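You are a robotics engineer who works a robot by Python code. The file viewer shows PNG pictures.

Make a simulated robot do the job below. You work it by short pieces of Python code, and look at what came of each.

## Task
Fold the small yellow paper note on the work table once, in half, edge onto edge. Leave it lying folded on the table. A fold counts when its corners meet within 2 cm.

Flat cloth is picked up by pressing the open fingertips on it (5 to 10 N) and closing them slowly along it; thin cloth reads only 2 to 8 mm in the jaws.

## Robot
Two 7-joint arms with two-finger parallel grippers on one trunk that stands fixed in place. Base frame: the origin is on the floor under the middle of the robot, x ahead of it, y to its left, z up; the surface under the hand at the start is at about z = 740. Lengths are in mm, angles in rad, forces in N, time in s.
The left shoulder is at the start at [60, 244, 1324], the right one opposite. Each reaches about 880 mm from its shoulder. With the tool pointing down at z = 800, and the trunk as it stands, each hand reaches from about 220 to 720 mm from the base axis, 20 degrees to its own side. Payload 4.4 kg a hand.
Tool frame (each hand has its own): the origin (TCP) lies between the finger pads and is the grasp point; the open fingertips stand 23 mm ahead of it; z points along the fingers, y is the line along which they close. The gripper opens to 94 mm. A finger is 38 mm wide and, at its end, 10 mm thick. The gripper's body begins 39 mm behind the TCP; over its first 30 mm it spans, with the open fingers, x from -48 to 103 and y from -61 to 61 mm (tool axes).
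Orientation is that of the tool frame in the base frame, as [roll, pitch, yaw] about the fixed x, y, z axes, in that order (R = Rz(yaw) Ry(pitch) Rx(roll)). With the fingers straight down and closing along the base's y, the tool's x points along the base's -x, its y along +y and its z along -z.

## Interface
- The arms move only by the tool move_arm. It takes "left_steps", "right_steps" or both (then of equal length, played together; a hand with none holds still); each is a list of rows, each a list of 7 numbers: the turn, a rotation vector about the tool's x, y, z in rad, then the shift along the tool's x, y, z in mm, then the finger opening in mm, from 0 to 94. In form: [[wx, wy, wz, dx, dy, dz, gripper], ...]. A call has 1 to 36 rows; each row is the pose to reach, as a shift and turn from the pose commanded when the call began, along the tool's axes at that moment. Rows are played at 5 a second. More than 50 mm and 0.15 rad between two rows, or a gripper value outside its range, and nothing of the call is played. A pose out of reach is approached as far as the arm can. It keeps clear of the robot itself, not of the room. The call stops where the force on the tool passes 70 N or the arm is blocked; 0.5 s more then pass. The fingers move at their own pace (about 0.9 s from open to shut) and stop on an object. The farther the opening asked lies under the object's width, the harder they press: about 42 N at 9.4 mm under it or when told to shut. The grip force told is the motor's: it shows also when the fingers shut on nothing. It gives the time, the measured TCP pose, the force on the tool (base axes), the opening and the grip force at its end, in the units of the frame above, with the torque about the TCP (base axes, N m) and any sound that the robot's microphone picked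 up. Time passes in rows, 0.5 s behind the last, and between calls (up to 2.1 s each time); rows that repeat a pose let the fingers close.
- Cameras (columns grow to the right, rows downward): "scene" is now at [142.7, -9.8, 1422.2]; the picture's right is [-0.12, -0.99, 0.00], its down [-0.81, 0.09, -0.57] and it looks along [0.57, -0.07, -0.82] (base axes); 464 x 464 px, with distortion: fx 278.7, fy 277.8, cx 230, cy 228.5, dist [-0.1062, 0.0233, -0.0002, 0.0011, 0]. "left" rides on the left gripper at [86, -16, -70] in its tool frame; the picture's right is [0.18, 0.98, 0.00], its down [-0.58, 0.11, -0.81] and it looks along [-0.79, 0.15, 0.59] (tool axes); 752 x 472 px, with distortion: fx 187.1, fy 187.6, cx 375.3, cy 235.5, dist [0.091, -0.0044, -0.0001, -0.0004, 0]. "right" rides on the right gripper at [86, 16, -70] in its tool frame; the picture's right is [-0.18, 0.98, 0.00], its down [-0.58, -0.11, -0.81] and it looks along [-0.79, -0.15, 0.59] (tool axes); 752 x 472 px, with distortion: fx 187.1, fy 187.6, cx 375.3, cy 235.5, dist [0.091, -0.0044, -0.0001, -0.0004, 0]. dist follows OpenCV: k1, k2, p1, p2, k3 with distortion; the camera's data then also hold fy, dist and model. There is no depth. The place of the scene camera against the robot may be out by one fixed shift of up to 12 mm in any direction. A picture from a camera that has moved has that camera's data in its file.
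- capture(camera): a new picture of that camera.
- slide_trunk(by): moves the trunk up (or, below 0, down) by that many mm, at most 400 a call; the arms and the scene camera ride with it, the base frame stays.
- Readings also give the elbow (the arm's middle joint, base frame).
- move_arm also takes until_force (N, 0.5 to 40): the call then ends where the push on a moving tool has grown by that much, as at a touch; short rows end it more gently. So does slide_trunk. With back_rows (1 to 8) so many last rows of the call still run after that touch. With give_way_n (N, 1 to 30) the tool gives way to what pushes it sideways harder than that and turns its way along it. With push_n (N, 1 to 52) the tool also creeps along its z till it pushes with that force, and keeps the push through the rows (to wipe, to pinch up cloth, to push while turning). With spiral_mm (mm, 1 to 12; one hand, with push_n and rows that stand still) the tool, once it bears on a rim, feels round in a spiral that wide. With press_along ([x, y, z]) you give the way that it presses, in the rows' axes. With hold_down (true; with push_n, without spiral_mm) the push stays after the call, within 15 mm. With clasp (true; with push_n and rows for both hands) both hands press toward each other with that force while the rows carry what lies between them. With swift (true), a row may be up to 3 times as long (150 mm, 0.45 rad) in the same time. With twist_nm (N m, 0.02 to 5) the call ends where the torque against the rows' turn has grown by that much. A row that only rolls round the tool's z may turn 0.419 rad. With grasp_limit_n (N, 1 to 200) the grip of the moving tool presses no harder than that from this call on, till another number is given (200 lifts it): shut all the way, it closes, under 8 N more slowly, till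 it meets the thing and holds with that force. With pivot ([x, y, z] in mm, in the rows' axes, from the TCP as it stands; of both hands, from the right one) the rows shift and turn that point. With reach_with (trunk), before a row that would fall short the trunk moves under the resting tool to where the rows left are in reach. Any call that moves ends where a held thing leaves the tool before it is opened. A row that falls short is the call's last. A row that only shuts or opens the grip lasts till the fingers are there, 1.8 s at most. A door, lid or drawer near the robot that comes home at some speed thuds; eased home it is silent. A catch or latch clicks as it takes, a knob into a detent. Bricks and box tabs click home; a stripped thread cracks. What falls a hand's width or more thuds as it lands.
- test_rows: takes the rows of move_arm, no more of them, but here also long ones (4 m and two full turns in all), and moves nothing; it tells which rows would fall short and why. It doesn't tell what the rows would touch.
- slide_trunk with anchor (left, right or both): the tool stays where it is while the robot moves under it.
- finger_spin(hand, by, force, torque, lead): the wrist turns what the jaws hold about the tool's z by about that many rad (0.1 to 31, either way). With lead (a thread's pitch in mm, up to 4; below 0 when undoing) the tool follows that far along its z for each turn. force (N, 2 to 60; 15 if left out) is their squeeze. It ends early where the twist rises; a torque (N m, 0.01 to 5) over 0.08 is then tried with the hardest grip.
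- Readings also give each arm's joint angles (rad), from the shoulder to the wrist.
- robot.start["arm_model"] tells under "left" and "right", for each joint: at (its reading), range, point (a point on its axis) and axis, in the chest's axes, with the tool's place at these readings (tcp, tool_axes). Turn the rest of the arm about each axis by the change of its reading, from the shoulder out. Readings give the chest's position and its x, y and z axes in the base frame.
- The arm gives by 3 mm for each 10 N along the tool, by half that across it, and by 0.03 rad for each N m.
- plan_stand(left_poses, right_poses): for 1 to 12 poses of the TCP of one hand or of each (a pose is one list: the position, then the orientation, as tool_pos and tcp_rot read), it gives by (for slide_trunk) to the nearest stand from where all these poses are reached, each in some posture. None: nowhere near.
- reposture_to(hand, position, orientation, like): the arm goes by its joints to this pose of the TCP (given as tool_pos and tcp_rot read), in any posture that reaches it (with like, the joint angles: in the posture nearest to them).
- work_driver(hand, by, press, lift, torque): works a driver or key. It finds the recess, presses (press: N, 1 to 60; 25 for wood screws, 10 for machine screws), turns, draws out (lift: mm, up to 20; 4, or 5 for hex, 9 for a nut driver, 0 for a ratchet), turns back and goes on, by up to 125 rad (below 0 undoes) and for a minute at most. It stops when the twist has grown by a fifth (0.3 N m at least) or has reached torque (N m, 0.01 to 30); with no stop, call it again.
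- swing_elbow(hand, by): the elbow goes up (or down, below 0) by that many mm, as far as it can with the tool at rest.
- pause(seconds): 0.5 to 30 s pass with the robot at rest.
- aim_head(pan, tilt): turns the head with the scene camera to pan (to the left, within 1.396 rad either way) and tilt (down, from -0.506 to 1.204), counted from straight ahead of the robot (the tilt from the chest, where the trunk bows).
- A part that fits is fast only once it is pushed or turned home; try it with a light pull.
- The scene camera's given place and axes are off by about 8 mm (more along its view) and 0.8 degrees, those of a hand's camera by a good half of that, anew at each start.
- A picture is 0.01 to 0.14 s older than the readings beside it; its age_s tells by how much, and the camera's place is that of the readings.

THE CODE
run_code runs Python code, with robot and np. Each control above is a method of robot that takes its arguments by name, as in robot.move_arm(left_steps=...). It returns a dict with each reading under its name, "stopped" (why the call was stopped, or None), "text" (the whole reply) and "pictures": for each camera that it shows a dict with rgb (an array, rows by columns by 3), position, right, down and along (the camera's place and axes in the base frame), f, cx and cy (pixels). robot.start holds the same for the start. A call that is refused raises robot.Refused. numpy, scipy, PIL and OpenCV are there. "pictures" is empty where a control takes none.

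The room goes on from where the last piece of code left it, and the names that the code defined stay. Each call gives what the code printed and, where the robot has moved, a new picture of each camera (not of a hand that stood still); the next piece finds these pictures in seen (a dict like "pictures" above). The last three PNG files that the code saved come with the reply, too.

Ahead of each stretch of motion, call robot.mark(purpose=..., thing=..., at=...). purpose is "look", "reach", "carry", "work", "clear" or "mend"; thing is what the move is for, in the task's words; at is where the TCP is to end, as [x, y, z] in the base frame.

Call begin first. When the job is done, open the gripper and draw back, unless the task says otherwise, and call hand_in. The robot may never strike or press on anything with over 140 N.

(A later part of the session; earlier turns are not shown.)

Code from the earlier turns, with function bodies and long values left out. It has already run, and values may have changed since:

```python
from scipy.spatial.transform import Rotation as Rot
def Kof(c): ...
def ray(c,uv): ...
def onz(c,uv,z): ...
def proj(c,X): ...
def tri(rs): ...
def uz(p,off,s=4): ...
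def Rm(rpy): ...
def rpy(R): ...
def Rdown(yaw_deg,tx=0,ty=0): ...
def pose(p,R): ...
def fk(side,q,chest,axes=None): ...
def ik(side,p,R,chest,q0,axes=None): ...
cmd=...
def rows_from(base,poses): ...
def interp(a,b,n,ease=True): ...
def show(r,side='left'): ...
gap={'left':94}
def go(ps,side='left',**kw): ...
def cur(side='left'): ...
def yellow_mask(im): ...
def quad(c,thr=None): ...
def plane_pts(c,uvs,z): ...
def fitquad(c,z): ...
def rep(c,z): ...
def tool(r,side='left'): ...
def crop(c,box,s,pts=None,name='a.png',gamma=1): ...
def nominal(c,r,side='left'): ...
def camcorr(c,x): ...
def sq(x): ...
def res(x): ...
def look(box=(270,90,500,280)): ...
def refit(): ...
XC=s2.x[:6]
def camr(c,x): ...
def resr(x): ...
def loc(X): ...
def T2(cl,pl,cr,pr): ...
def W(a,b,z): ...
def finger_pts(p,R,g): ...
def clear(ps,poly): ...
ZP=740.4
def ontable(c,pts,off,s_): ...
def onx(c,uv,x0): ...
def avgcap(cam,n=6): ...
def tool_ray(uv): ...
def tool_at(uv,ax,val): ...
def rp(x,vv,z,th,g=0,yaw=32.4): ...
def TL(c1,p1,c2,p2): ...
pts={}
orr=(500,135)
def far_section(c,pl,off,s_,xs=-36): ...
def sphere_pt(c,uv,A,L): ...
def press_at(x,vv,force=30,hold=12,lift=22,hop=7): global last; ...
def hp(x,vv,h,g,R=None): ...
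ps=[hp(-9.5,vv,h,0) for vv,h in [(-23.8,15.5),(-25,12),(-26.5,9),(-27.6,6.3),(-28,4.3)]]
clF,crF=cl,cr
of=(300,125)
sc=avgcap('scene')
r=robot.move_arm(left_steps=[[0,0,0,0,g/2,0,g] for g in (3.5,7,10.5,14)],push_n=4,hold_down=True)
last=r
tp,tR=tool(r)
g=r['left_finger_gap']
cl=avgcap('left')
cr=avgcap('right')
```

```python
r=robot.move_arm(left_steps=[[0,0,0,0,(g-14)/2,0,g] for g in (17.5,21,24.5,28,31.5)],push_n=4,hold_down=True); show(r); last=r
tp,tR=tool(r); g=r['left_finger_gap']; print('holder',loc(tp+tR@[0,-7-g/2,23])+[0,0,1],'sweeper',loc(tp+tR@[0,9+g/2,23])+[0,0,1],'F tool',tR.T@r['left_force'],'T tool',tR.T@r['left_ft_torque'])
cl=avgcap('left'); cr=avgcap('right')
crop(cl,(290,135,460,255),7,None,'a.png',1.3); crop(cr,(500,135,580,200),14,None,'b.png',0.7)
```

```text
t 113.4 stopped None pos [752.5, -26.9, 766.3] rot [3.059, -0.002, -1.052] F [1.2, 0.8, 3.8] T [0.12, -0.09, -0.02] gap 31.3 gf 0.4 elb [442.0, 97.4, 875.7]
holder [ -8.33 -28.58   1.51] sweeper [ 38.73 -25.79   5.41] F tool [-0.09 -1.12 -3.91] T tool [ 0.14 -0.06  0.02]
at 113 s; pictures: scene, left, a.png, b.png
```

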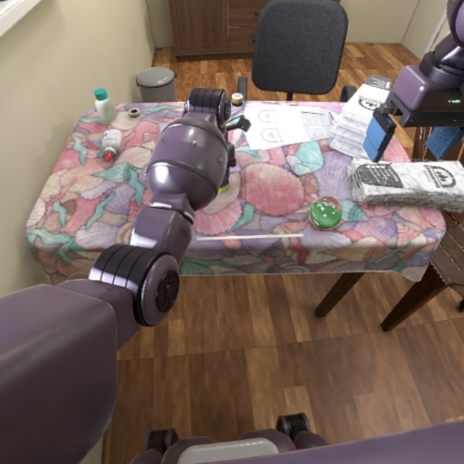

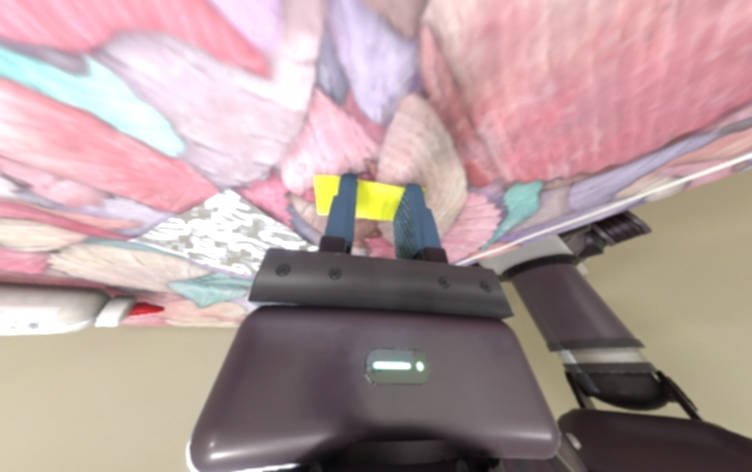

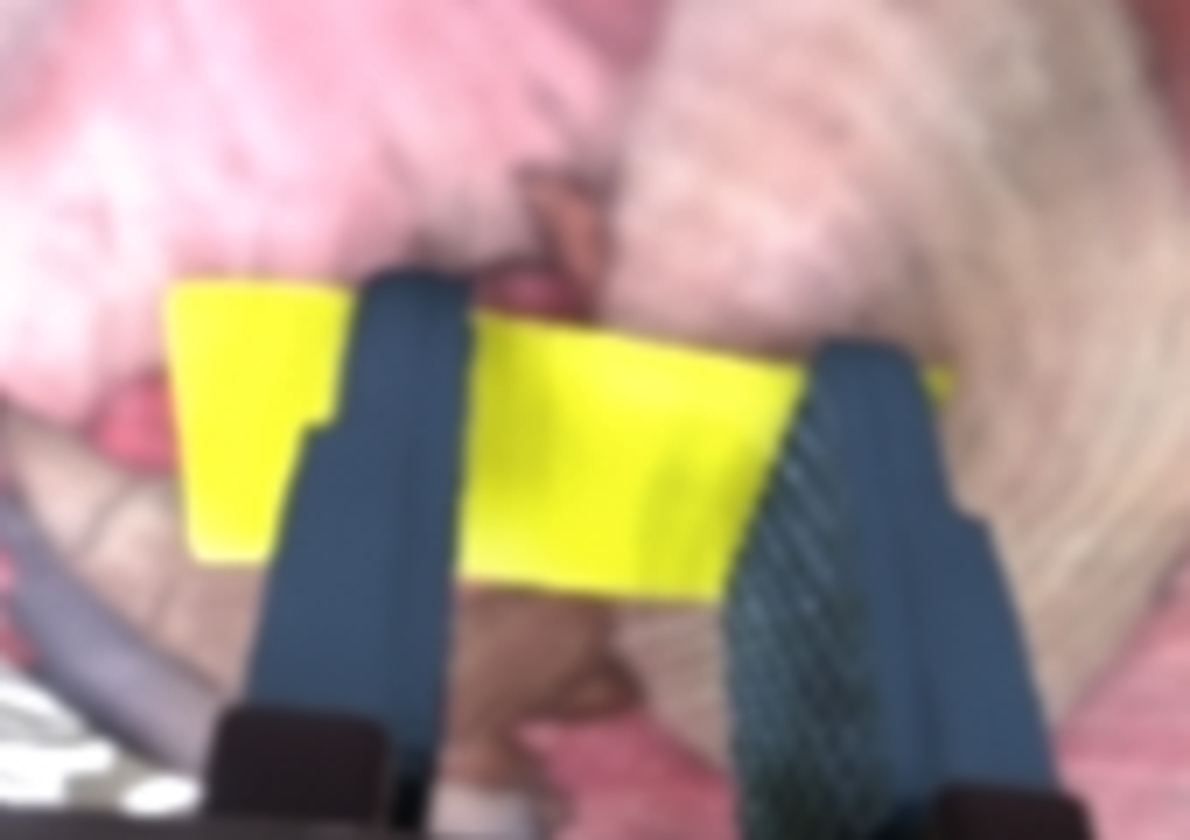

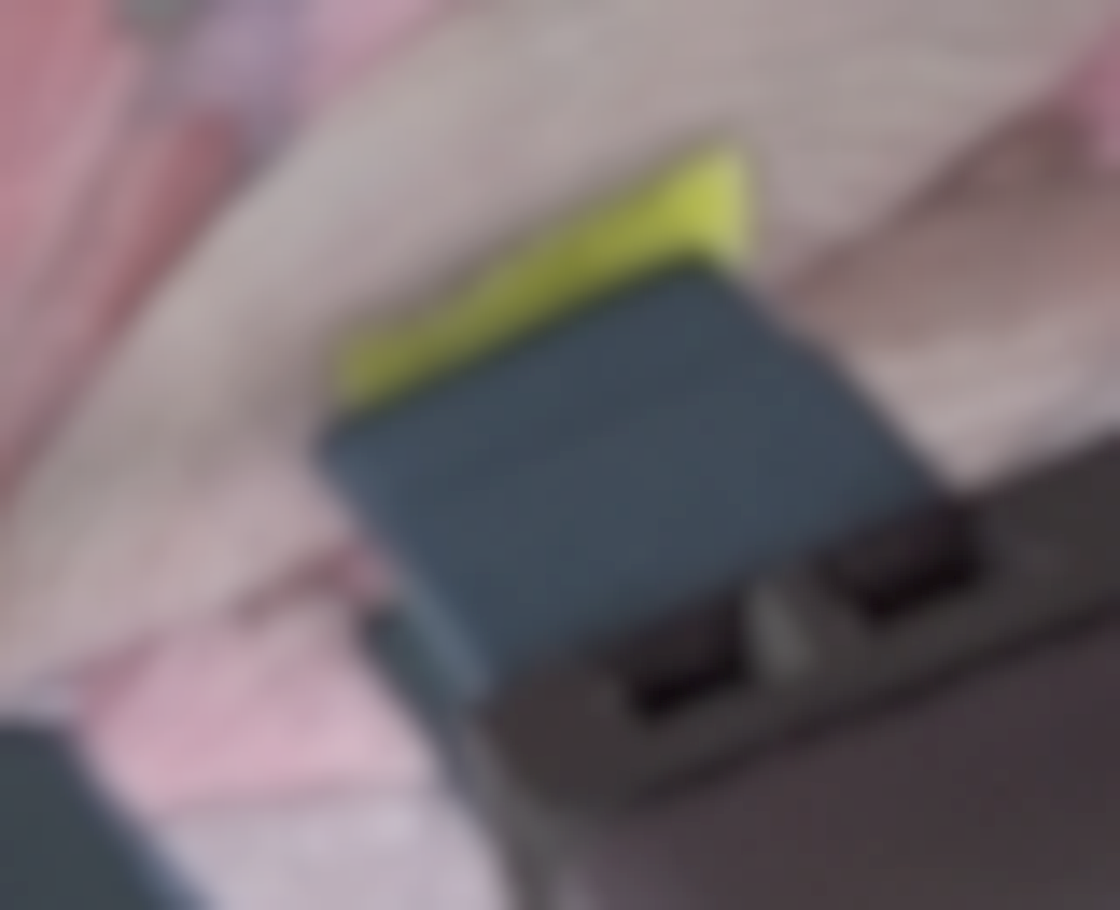

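```python
robot.mark(purpose='clear',thing='yellow paper note',at=[760,-22,795])
r=robot.move_arm(left_steps=[[-a,0,0,0,0,0,31.5] for a in (0.06,0.14,0.21,0.26)],pivot=[0,-23.6,22.5]); show(r); last=r
tp,tR=tool(r); g=r['left_finger_gap']; print('holder',loc(tp+tR@[0,-7-g/2,23])+[0,0,1],'sweeper',loc(tp+tR@[0,9+g/2,23])+[0,0,1])
cl=avgcap('left'); cr=avgcap('right')
crop(cl,(290,125,460,245),7,None,'c.png',1.3)
up=tR.T@np.array([0,0,1.])
r=robot.move_arm(left_steps=[[0,0,0,*[float(a) for a in up*d],31.5] for d in (2,5,9,14,20,27)]); show(r); last=r
tp,tR=tool(r); print('holder',loc(tp+tR@[0,-7-g/2,23])+[0,0,1])
clG=avgcap('left'); crG=avgcap('right')
crop(clG,(290,115,460,235),7,None,'a.png',1.3); crop(crG,(500,135,580,200),14,None,'b.png',0.7)
```

```text
t 115.0 stopped None pos [758.3, -21.9, 771.2] rot [2.799, 0.002, -1.054] F [-0.5, 0.4, 4.2] T [0.07, -0.06, 0.0] gap 30.8 gf 0.1 elb [476.0, 110.3, 909.6]
holder [ -8.63 -27.04   2.01] sweeper [ 35.37 -24.39  17.73]
t 116.5 stopped None pos [757.4, -23.6, 797.1] rot [2.797, 0.002, -1.053] F [-0.5, -0.3, 0.1] T [0.0, -0.01, 0.03] gap 31.2 gf 0.1 elb [476.4, 110.4, 911.9]
holder [ -6.89 -27.96  27.89]
at 117 s; pictures: scene, left, c.png, a.png, b.png
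```

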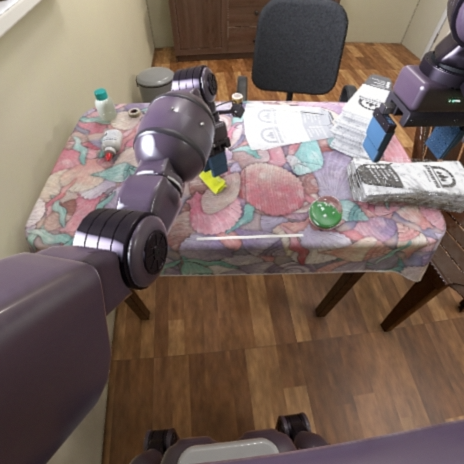

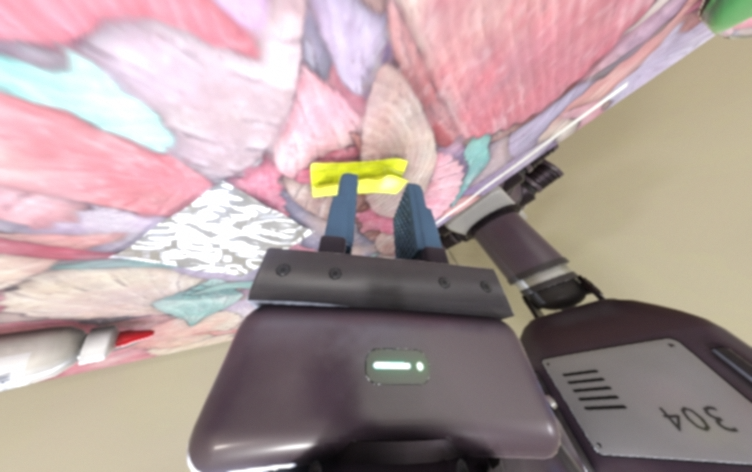

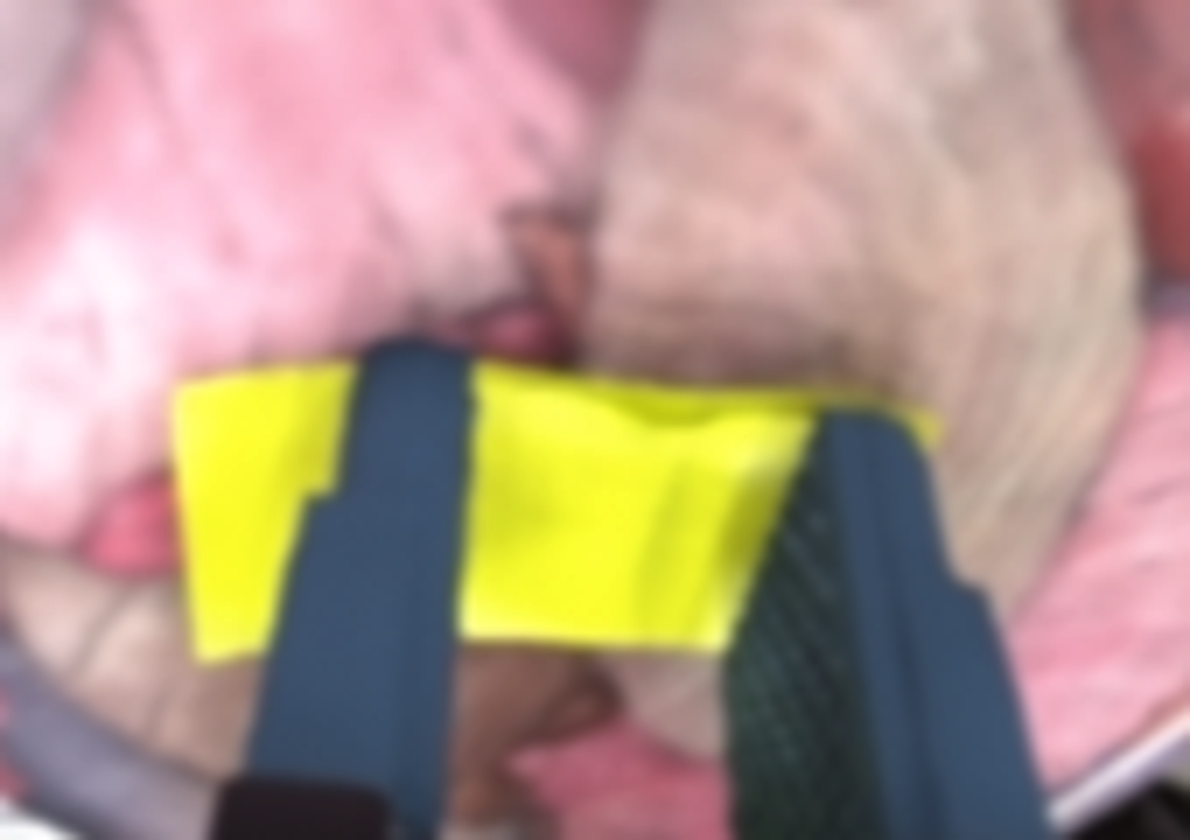

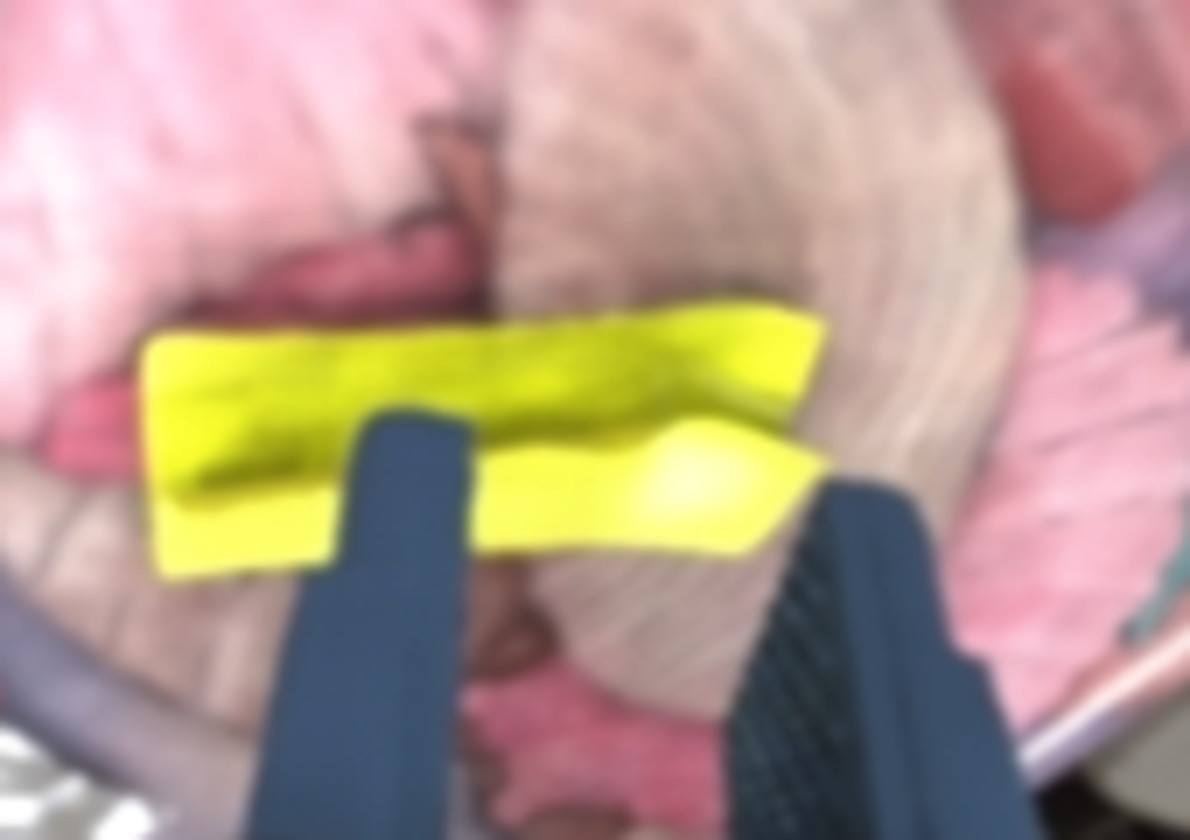

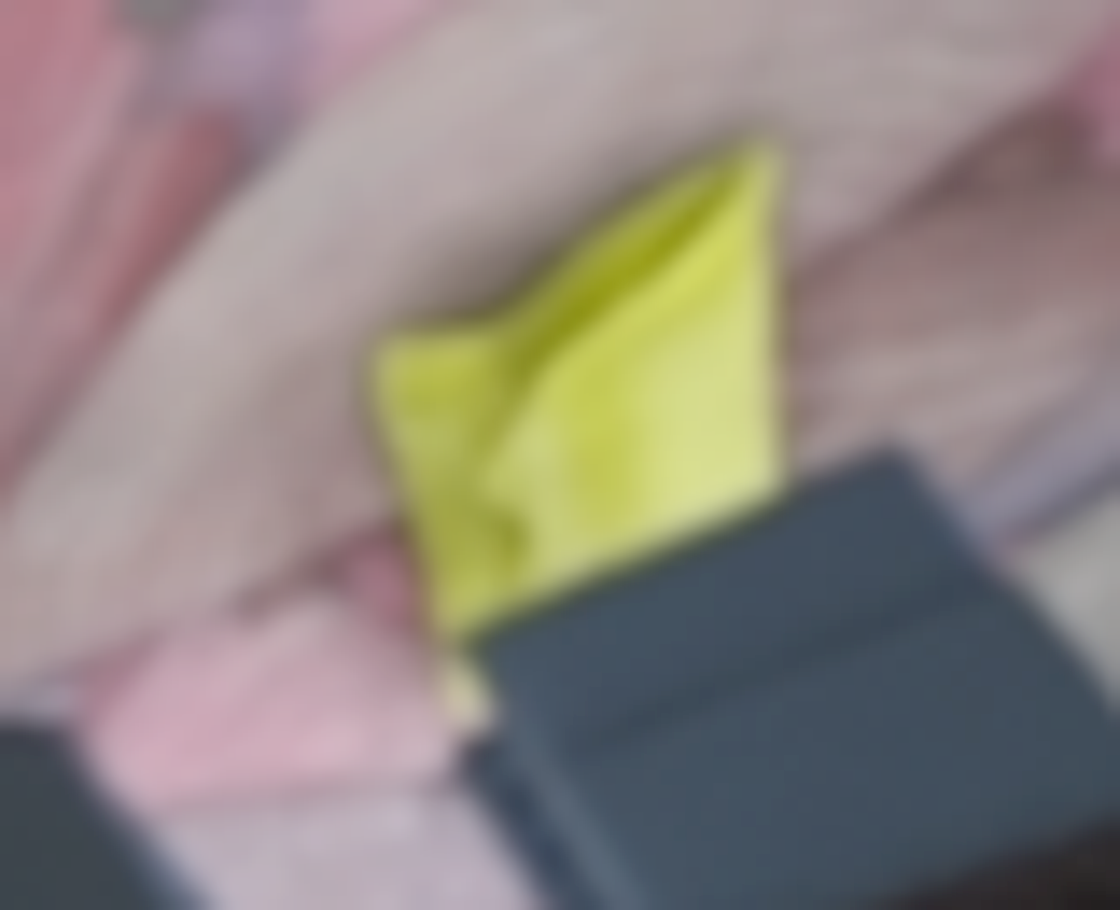

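```python
og=(290,115)
for n,a,b in [('Bnear',(828,322),(370,343)),('Anear',(832,465),(476,482)),('apex near',(740,556),(780,135)),('Bfar',(143,335),(455,735))]:
    pts[n]=T2(clG,uz(a,og,7),crG,uz(b,orr,14)); print(n,pts[n])
print('near gap',np.linalg.norm(pts['Bnear'][0]-pts['Anear'][0]))
Af=onz(camcorr(clG,XC),uz((160,582),og,7),ZP+0.5); An_=onz(camcorr(clG,XC),uz((740,556),og,7),ZP+0.5); print('apex on table',loc(Af),loc(An_))
for n,p,A in [('Afar',(150,500),Af),('Bfar',(143,335),Af),('Anear',(832,465),An_),('Bnear',(828,322),An_)]:
    print(n,[sphere_pt(clG,uz(p,og,7),A,L)[0] for L in (35.5,36.5,37.3)])
crop(clG,(300,148,420,208),11,None,'a.png',2.2)
sc=avgcap('scene'); crop(sc,(190,160,235,200),24,None,'b.png',1.2)
```

```text
Bnear (array([ 48.06, -36.48,   5.72]), np.float64(1.6))
Anear (array([ 39.23, -35.47,  26.7 ]), np.float64(1.8))
apex near (array([45.67, -0.42,  5.12]), np.float64(0.9))
Bfar (array([-26.28, -44.04,   9.54]), np.float64(0.5))
near gap 22.788440887559318
apex on table [-29.35  -4.35  -0.1 ] [49.2   6.28 -0.1 ]
Afar [array([-29.09, -33.78,  19.75]), array([-29.11, -34.46,  20.53]), array([-29.13, -35.  ,  21.16])]
Bfar [array([-26.16, -39.48,   3.88]), array([-26.22, -40.34,   5.1 ]), array([-26.26, -41.01,   6.05])]
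Anear [array([ 46.36, -24.47,  17.41]), array([ 45.81, -25.15,  18.14]), array([ 45.37, -25.69,  18.72])]
Bnear [array([ 53.32, -28.94,  -1.83]), array([ 52.26, -30.09,  -0.3 ]), array([ 51.48, -30.94,   0.82])]
at 117 s; pictures: a.png, b.png
```

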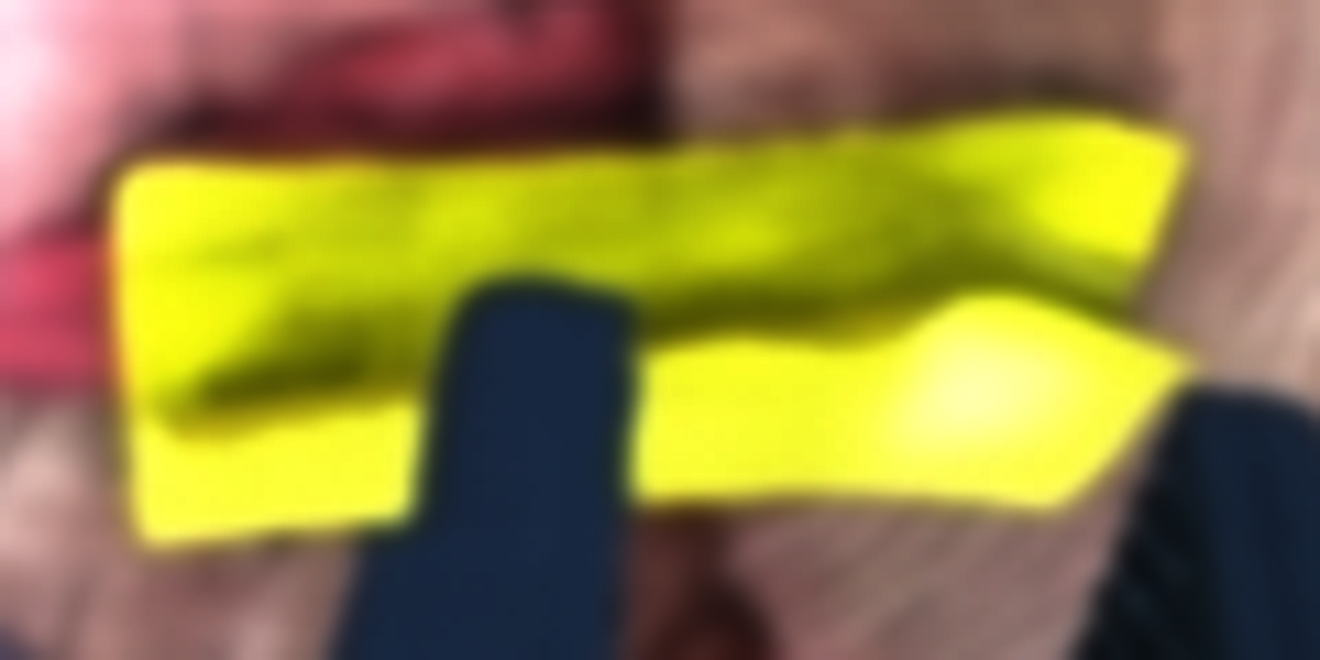

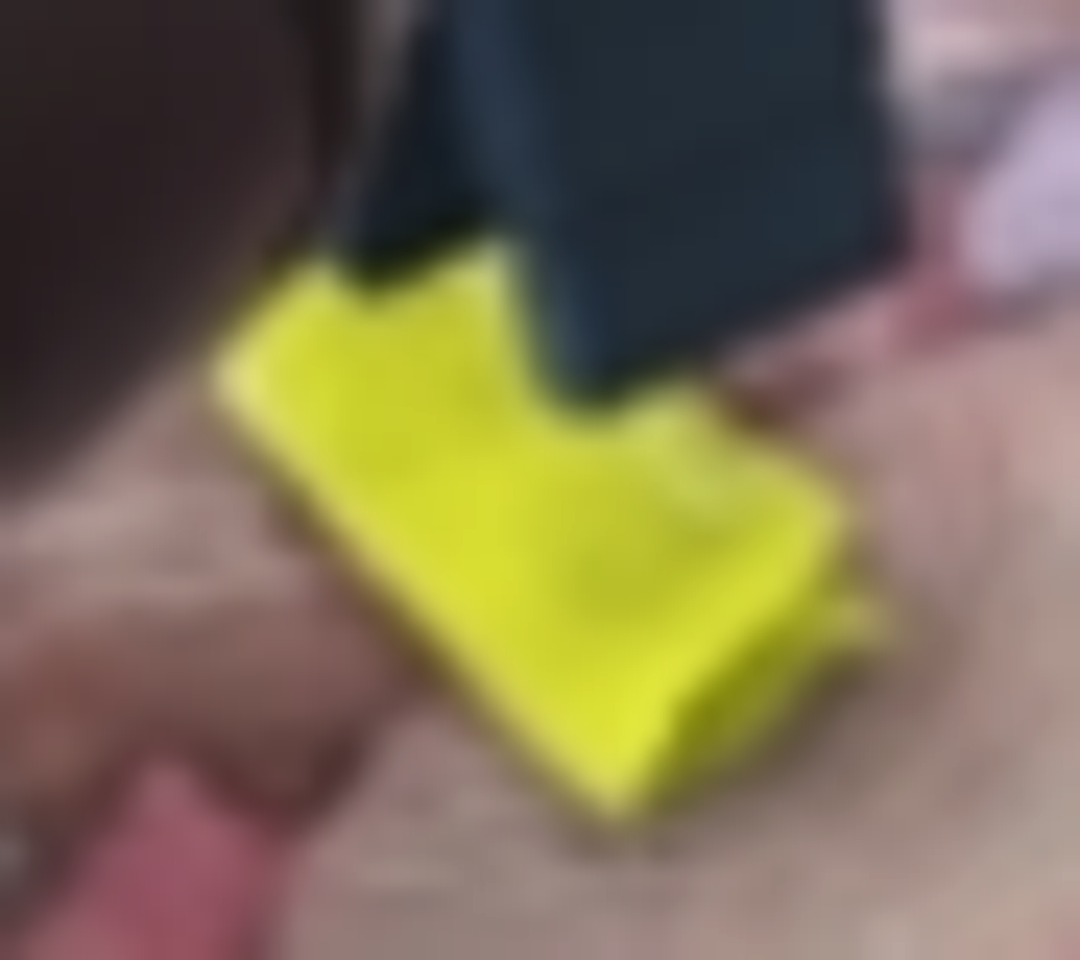

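```python
cmd['left']=tool(last); gap['left']=31.5
YI=117.5
R2=Rdown(YI,-2)
ps=[hp(-6,-27,29,18,Rdown(119.5,-19)),hp(-4,-24,30,0,Rdown(119,-16)),hp(-1.5,-21,30,0,Rdown(118.5,-11)),hp(0.5,-18.5,28.5,0,Rdown(118,-6)),hp(1.5,-17,26,0,Rdown(YI,-3)),hp(2,-17,22,0,R2)]
ps+=[hp(2,vv,h,0,R2) for vv,h in [(-18.3,18),(-20.3,14),(-22.2,10),(-23.5,6.5),(-24.2,4)]]
robot.mark(purpose='mend',thing='yellow paper note',at=[float(a) for a in ps[-1][0]])
r=go(ps); tp,tR=tool(r); print('holder',loc(tp+tR@[0,-7,23])+[0,0,1])
r=robot.move_arm(left_steps=[[0,0,0,0,0,0,0]]*4,push_n=5,hold_down=True); show(r); last=r
tp,tR=tool(r); print('holder',loc(tp+tR@[0,-7,23])+[0,0,1],'F tool',tR.T@r['left_force'],'T tool',tR.T@r['left_ft_torque'])
cl=avgcap('left'); cr=avgcap('right')
crop(cl,(300,135,480,255),7,None,'a.png',1.5); crop(cr,(500,135,580,200),14,None,'b.png',0.7)
```

```text
t 119.0 stopped None pos [754.6, -19.9, 766.0] rot [3.101, 0.003, -1.092] F [-0.9, 0.0, 0.4] T [0.0, -0.01, -0.06] gap 0.1 gf 32.3 elb [441.6, 112.7, 870.2]
holder [  0.69 -23.12   2.73]
t 120.0 stopped None pos [755.5, -19.8, 764.8] rot [3.106, 0.0, -1.091] F [0.0, 0.8, 7.3] T [0.05, 0.0, -0.04] gap 0.1 gf 32.7 elb [441.6, 112.7, 870.2]
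holder [ -0.23 -23.6    1.57] F tool [-0.71 -0.11 -7.31] T tool [ 0.02 -0.05  0.04]
at 120 s; pictures: scene, left, a.png, b.png
```

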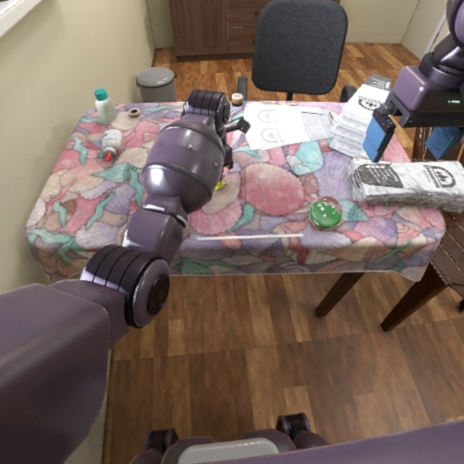

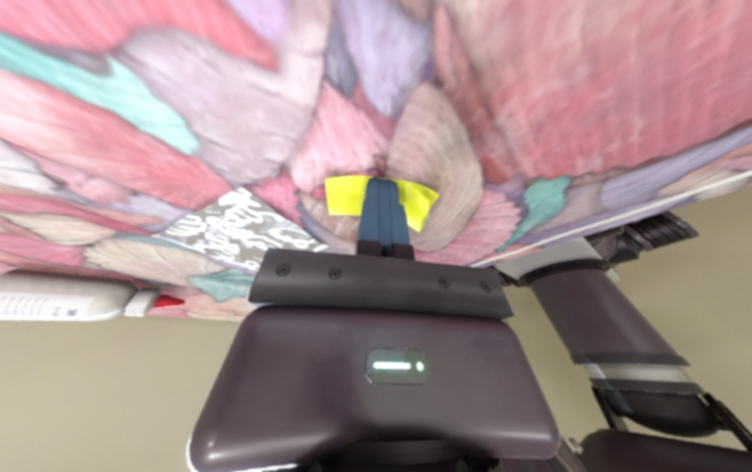

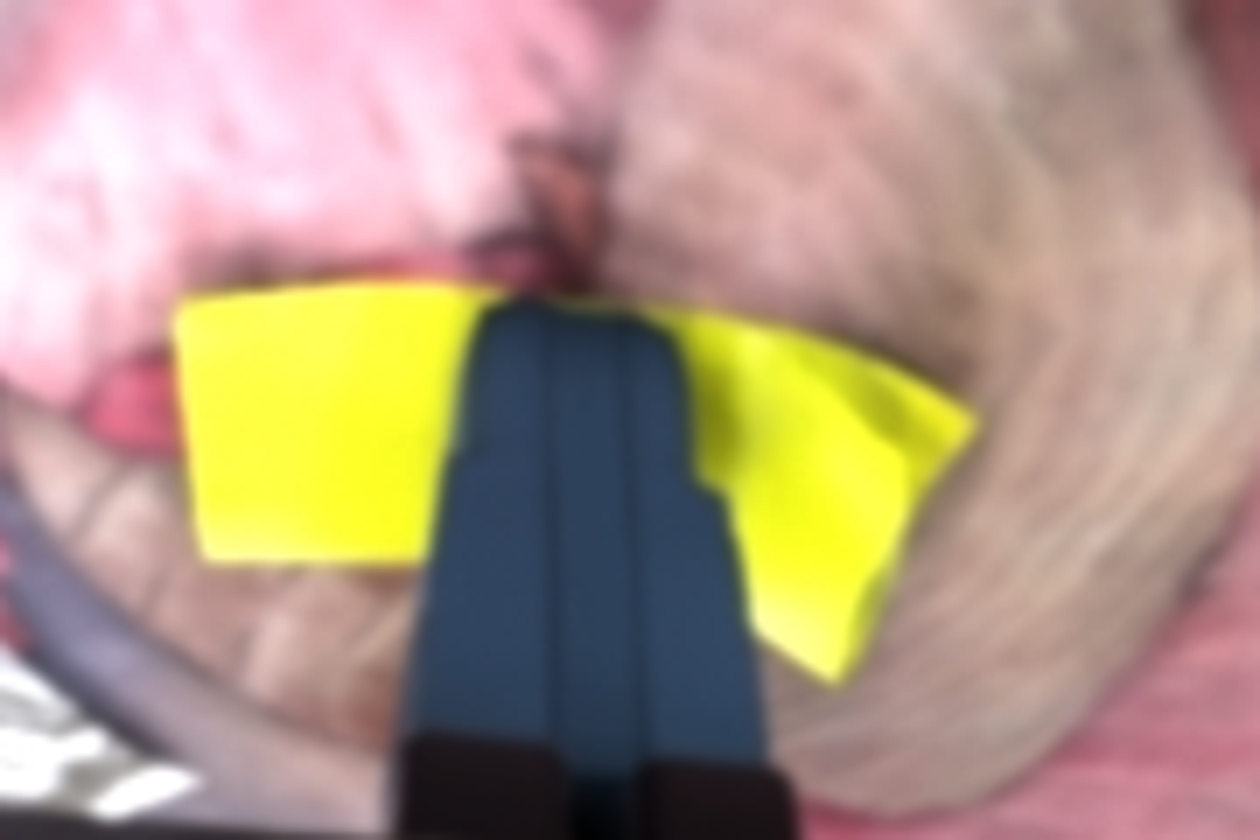

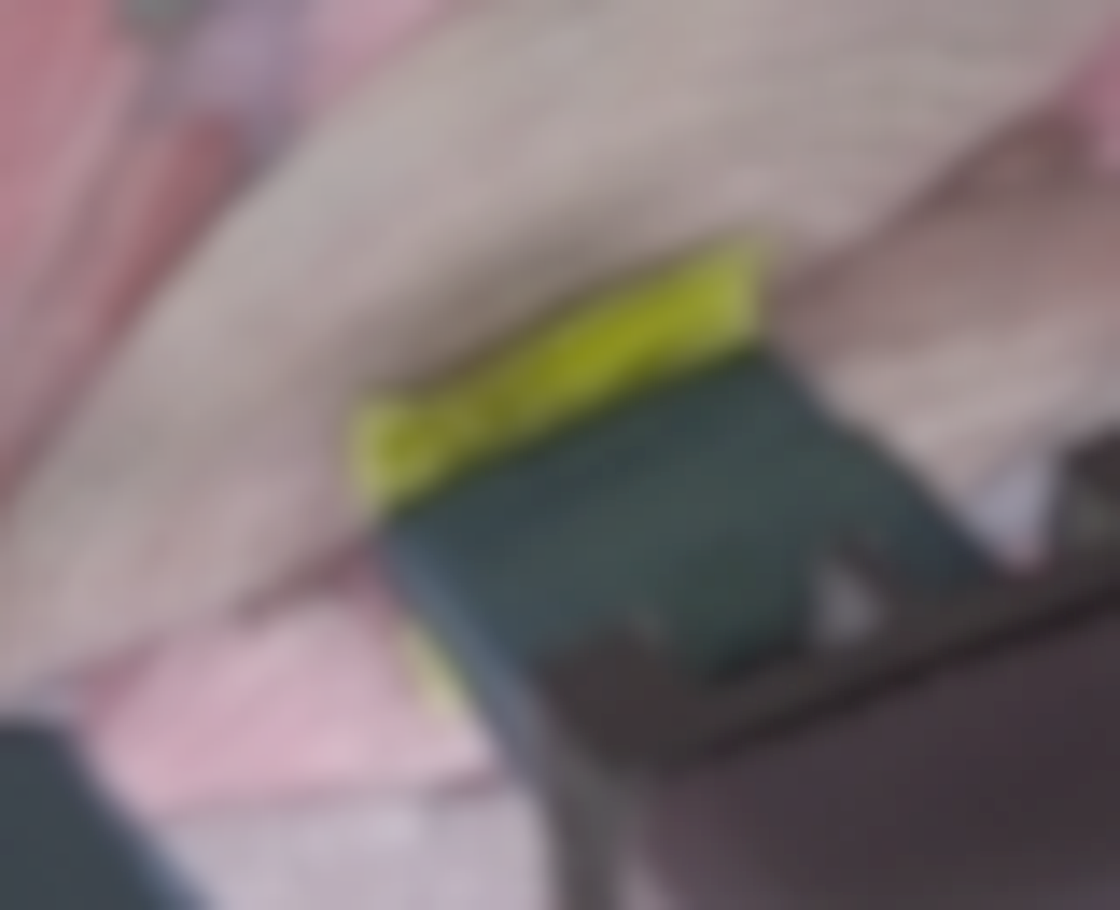

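```python
robot.mark(purpose='mend',thing='yellow paper note',at=[float(a) for a in tool(last)[0]+tool(last)[1]@[0,16,0]])
r=robot.move_arm(left_steps=[[0,0,0,0,g/2,0,g] for g in (3.5,7,10.5,14,17.5,21,24.5,28,31.5)],push_n=5,hold_down=True); show(r); last=r
def st(r):
    tp,tR=tool(r); g=r['left_finger_gap']; print('holder',loc(tp+tR@[0,-7-g/2,23])+[0,0,1],'sweeper',loc(tp+tR@[0,9+g/2,23])+[0,0,1],'F tool',tR.T@r['left_force'],'T tool',tR.T@r['left_ft_torque'],'tilt',Rot.from_matrix(Rdown(YI).T@tR).as_rotvec(degrees=True))
st(r)
r=robot.move_arm(left_steps=[[a,0,0,0,0,0,31.5] for a in (0.015,0.03,0.042,0.042,0.042,0.042)],pivot=[0,-20,23],push_n=16,hold_down=True); show(r); last=r; st(r)
cl=avgcap('left'); cr=avgcap('right')
crop(cl,(290,135,460,255),7,None,'a.png',1.5); crop(cr,(500,135,580,200),14,None,'b.png',0.7)
```

```text
t 122.1 stopped None pos [742.4, -28.1, 765.0] rot [3.117, -0.003, -1.091] F [1.1, -0.4, 5.3] T [0.1, -0.12, -0.01] gap 31.5 gf 0.6 elb [431.9, 110.9, 857.5]
holder [ -0.64 -25.04   1.45] sweeper [ 46.62 -20.39   2.62] F tool [ 0.88 -0.66 -5.32] T tool [ 0.15 -0.03  0.01] tilt [-1.41  0.17  0.01]
t 123.5 stopped None pos [741.6, -28.7, 763.9] rot [-3.137, -0.003, -1.089] F [2.9, 2.0, 14.6] T [-0.06, 0.15, 0.0] gap 30.9 gf 0.1 elb [431.1, 109.1, 858.1]
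holder [ -0.02 -25.09   1.  ] sweeper [ 46.66 -20.6    0.79] F tool [ -0.38  -3.56 -14.59] T tool [-0.16 -0.02 -0.  ] tilt [ 0.26  0.17 -0.11]
at 124 s; pictures: scene, left, a.png, b.png
```

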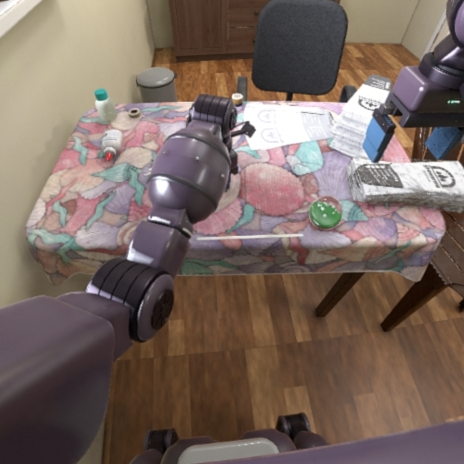

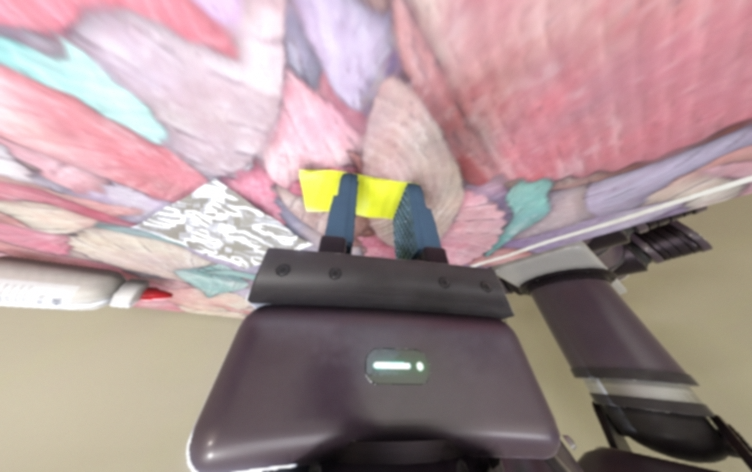

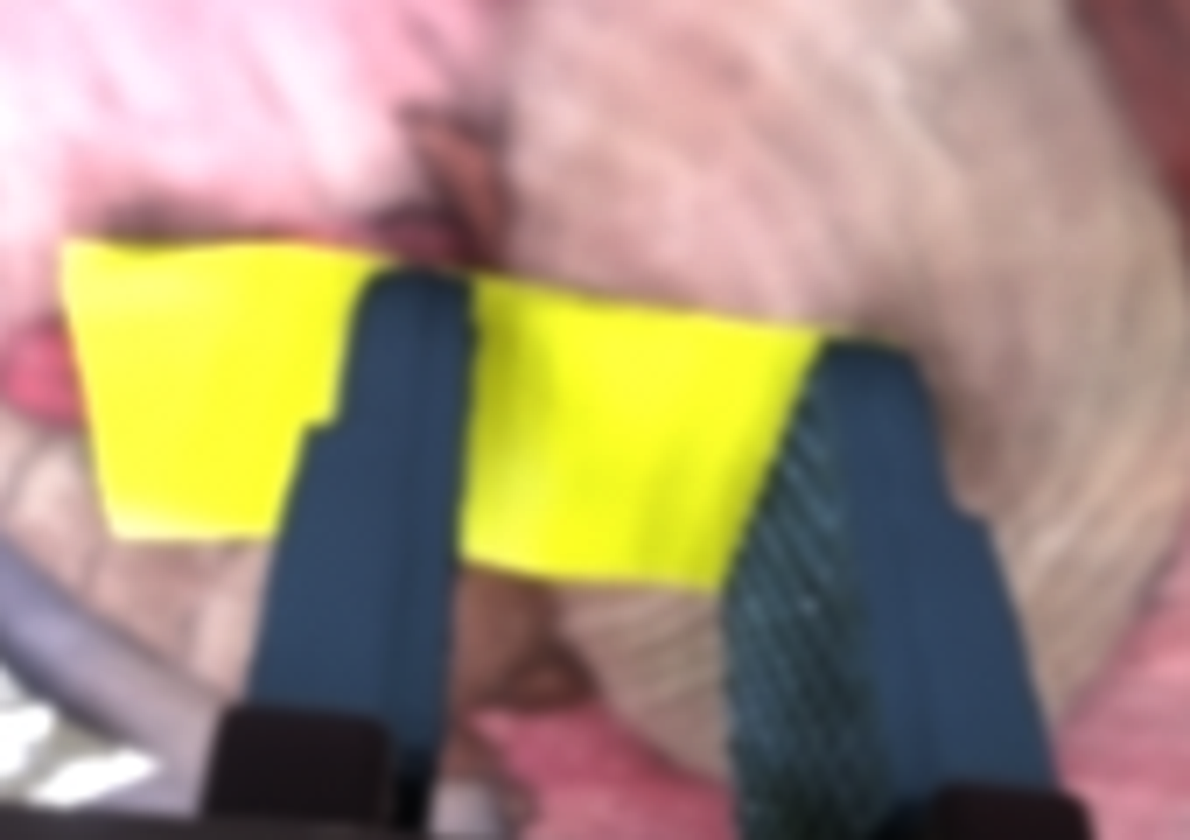

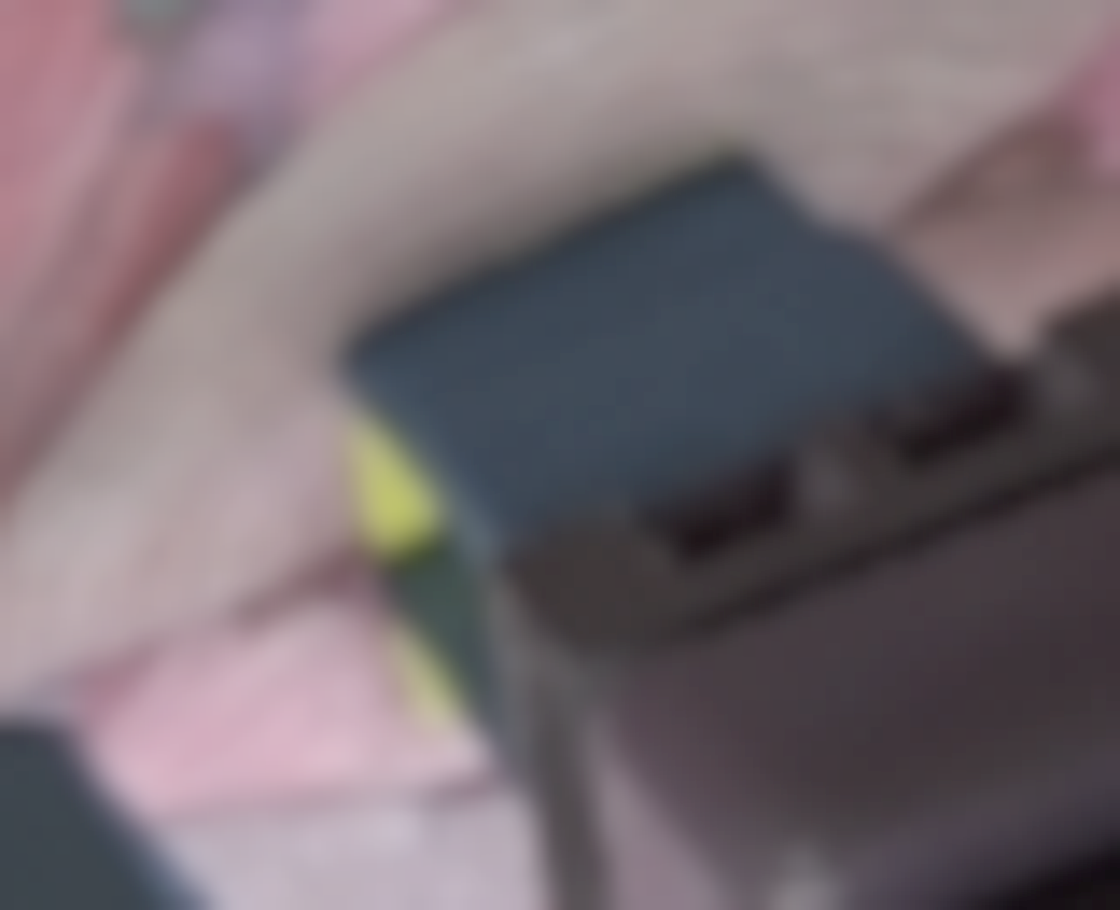

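```python
r=robot.pause(seconds=6); st(r)
tp,tR=tool(r)
robot.mark(purpose='clear',thing='yellow paper note',at=[float(a) for a in tp+[0,0,33]])
r=robot.move_arm(left_steps=[[0,0,0,-dx,0,-d,31.5] for d,dx in [(4,0),(8,0),(12,1),(17,2.5),(23,5),(30,9),(36,15),(39,22),(39,26)]]); show(r); last=r; st(r)
clH=avgcap('left'); crH=avgcap('right')
crop(clH,(290,100,460,220),7,None,'a.png',1.6); crop(crH,(500,135,580,200),14,None,'b.png',0.7)
```

```text
holder [ -0.17 -25.2    1.07] sweeper [ 46.51 -20.66   0.72] F tool [ -0.55  -3.27 -16.38] T tool [-0.23 -0.08  0.02] tilt [ 0.44  0.23 -0.05]
t 132.4 stopped None pos [727.8, -6.0, 794.7] rot [-3.132, -0.001, -1.089] F [-0.7, -0.2, 0.6] T [0.02, 0.0, 0.01] gap 31.0 gf 0.0 elb [421.8, 113.2, 845.3]
holder [-1.02  1.49 31.92] sweeper [45.76  5.99 31.47] F tool [-0.15  0.71 -0.61] T tool [ 0.01 -0.02 -0.01] tilt [ 0.55  0.06 -0.11]
at 132 s; pictures: scene, left, a.png, b.png
```

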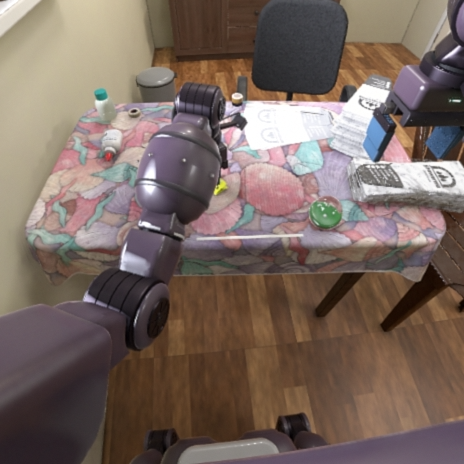

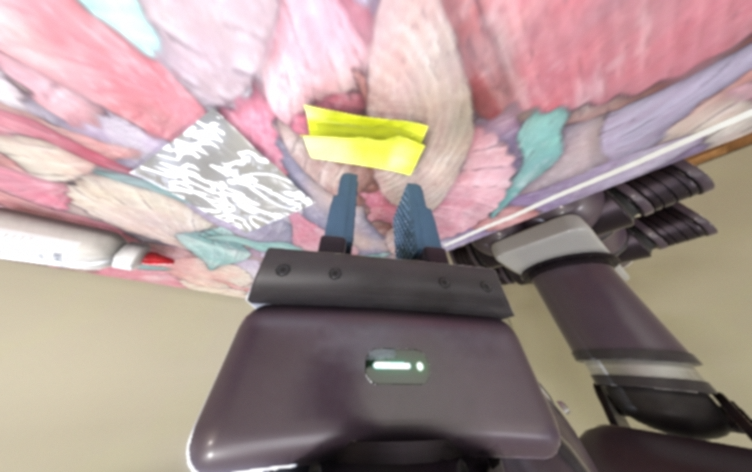

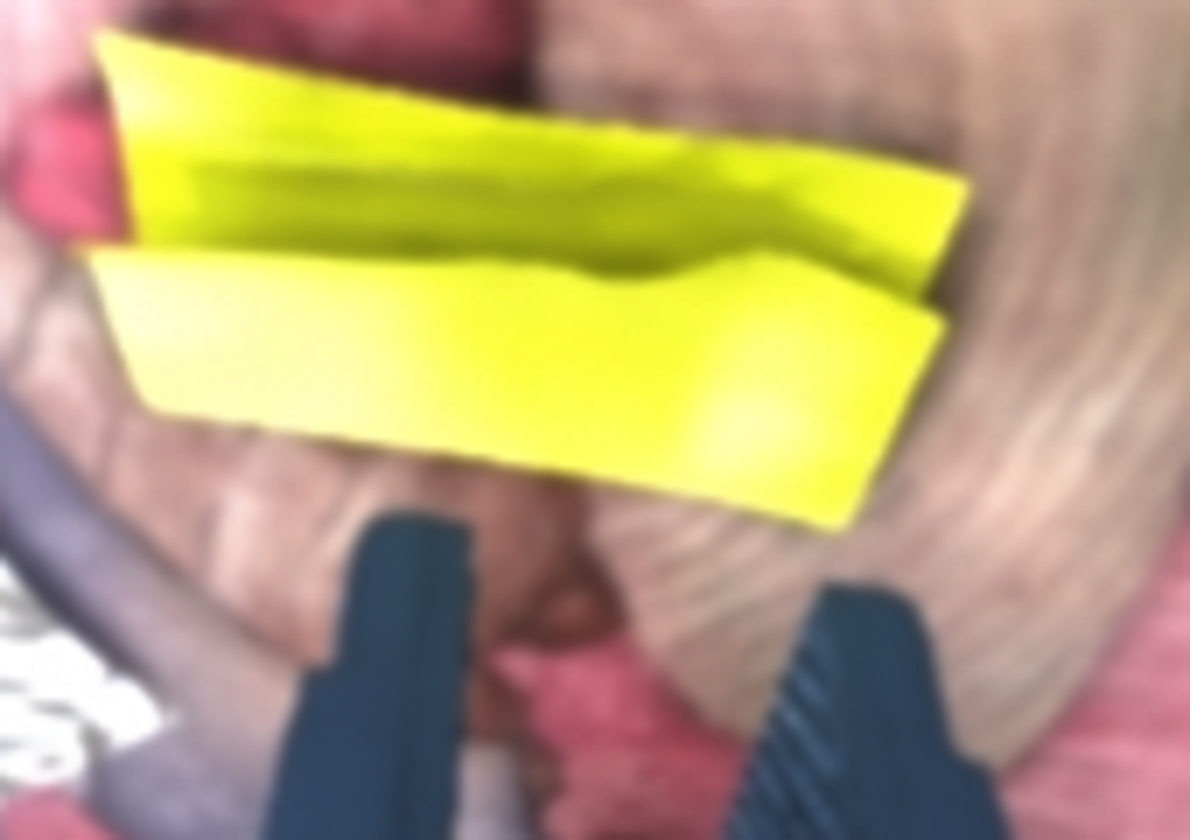

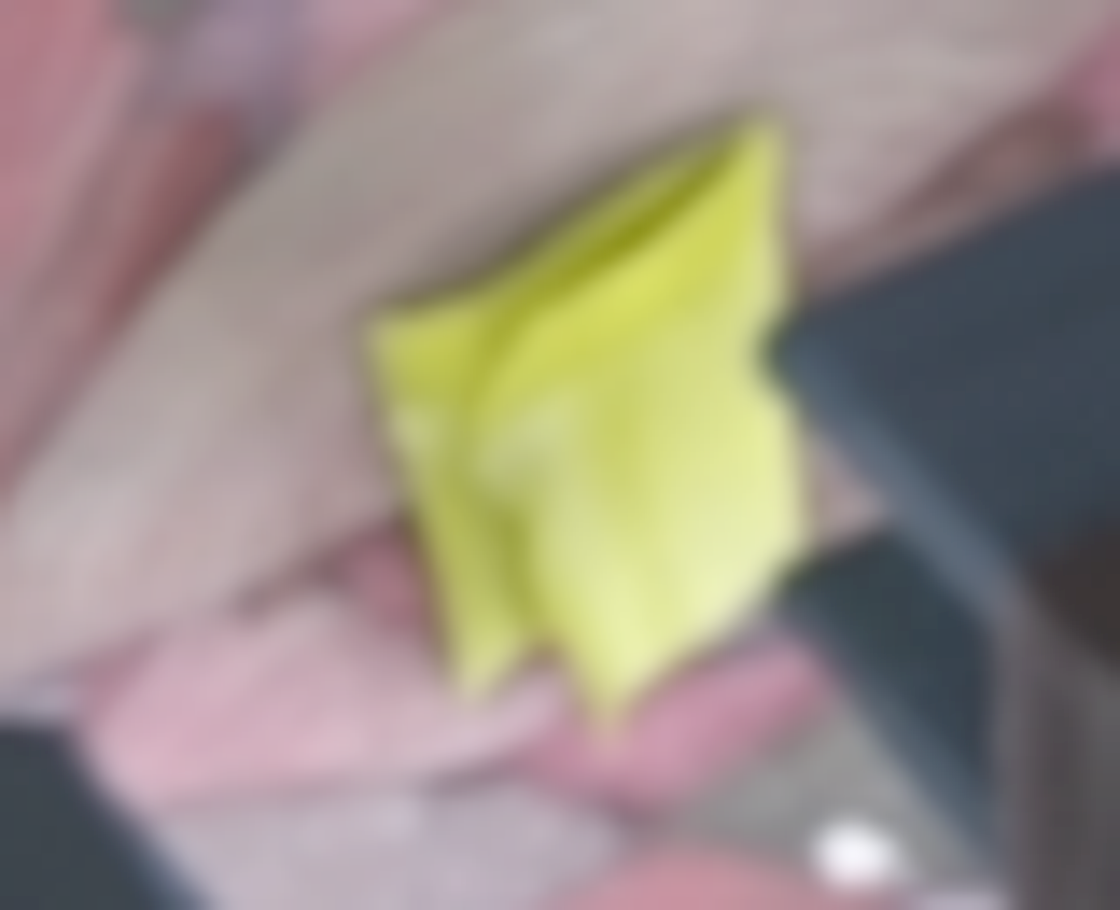

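```python
oh=(290,100); pts={}
for n,a,b in [('Bfar',(88,25),(472,712)),('Afar',(75,247),(610,752)),('apex far',(148,410),(808,548)),('Bnear',(975,182),(362,320)),('Anear',(950,322),(468,440)),('apex near',(845,535),(782,105))]:
    pts[n]=T2(clH,uz(a,oh,7),crH,uz(b,orr,14)); print(n,pts[n])
print('far gap',np.linalg.norm(pts['Bfar'][0]-pts['Afar'][0]),'near gap',np.linalg.norm(pts['Bnear'][0]-pts['Anear'][0]))
Af=onz(camcorr(clH,XC),uz((148,410),oh,7),ZP+0.5); An_=onz(camcorr(clH,XC),uz((845,535),oh,7),ZP+0.5); print('apex on table',loc(Af),loc(An_),np.linalg.norm(Af-An_))
for n,p,A in [('Afar',(75,247),Af),('Bfar',(88,25),Af),('Anear',(950,322),An_),('Bnear',(975,182),An_)]:
    print(n,[sphere_pt(clH,uz(p,oh,7),A,L)[0] for L in (36,36.7,37.4)])
sc=avgcap('scene'); crop(sc,(195,165,240,205),24,None,'b.png',1.2); crop(crH,(520,138,565,195),18,None,'a.png',1.3)
```

```text
Bfar (array([-27.73, -39.32,   5.35]), np.float64(0.2))
Afar (array([-27.27, -30.88,  21.84]), np.float64(0.5))
apex far (array([-31.14,  -3.71,   1.25]), np.float64(0.4))
Bnear (array([ 48.69, -34.32,   1.42]), np.float64(1.0))
Anear (array([ 43.87, -33.13,  23.08]), np.float64(0.9))
apex near (array([46.22,  3.18,  1.35]), np.float64(1.0))
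far gap 18.536028356173144 near gap 22.218636752290998
apex on table [-31.77  -2.39  -0.1 ] [46.49  5.36 -0.1 ] 78.63796807686658
Afar [array([-27.43, -30.47,  22.02]), array([-27.2 , -30.82,  22.66]), array([-26.97, -31.16,  23.31])]
Bfar [array([-28.56, -38.13,   2.85]), array([-28.15, -38.66,   4.19]), array([-27.76, -39.16,   5.45])]
Anear [array([ 46.42, -27.58,  14.43]), array([ 46.18, -27.99,  15.21]), array([ 45.94, -28.4 ,  15.98])]
Bnear [array([ 50.94, -29.76,  -6.63]), array([ 50.13, -30.97,  -3.83]), array([ 49.51, -31.88,  -1.7 ])]
at 132 s; pictures: b.png, a.png
```

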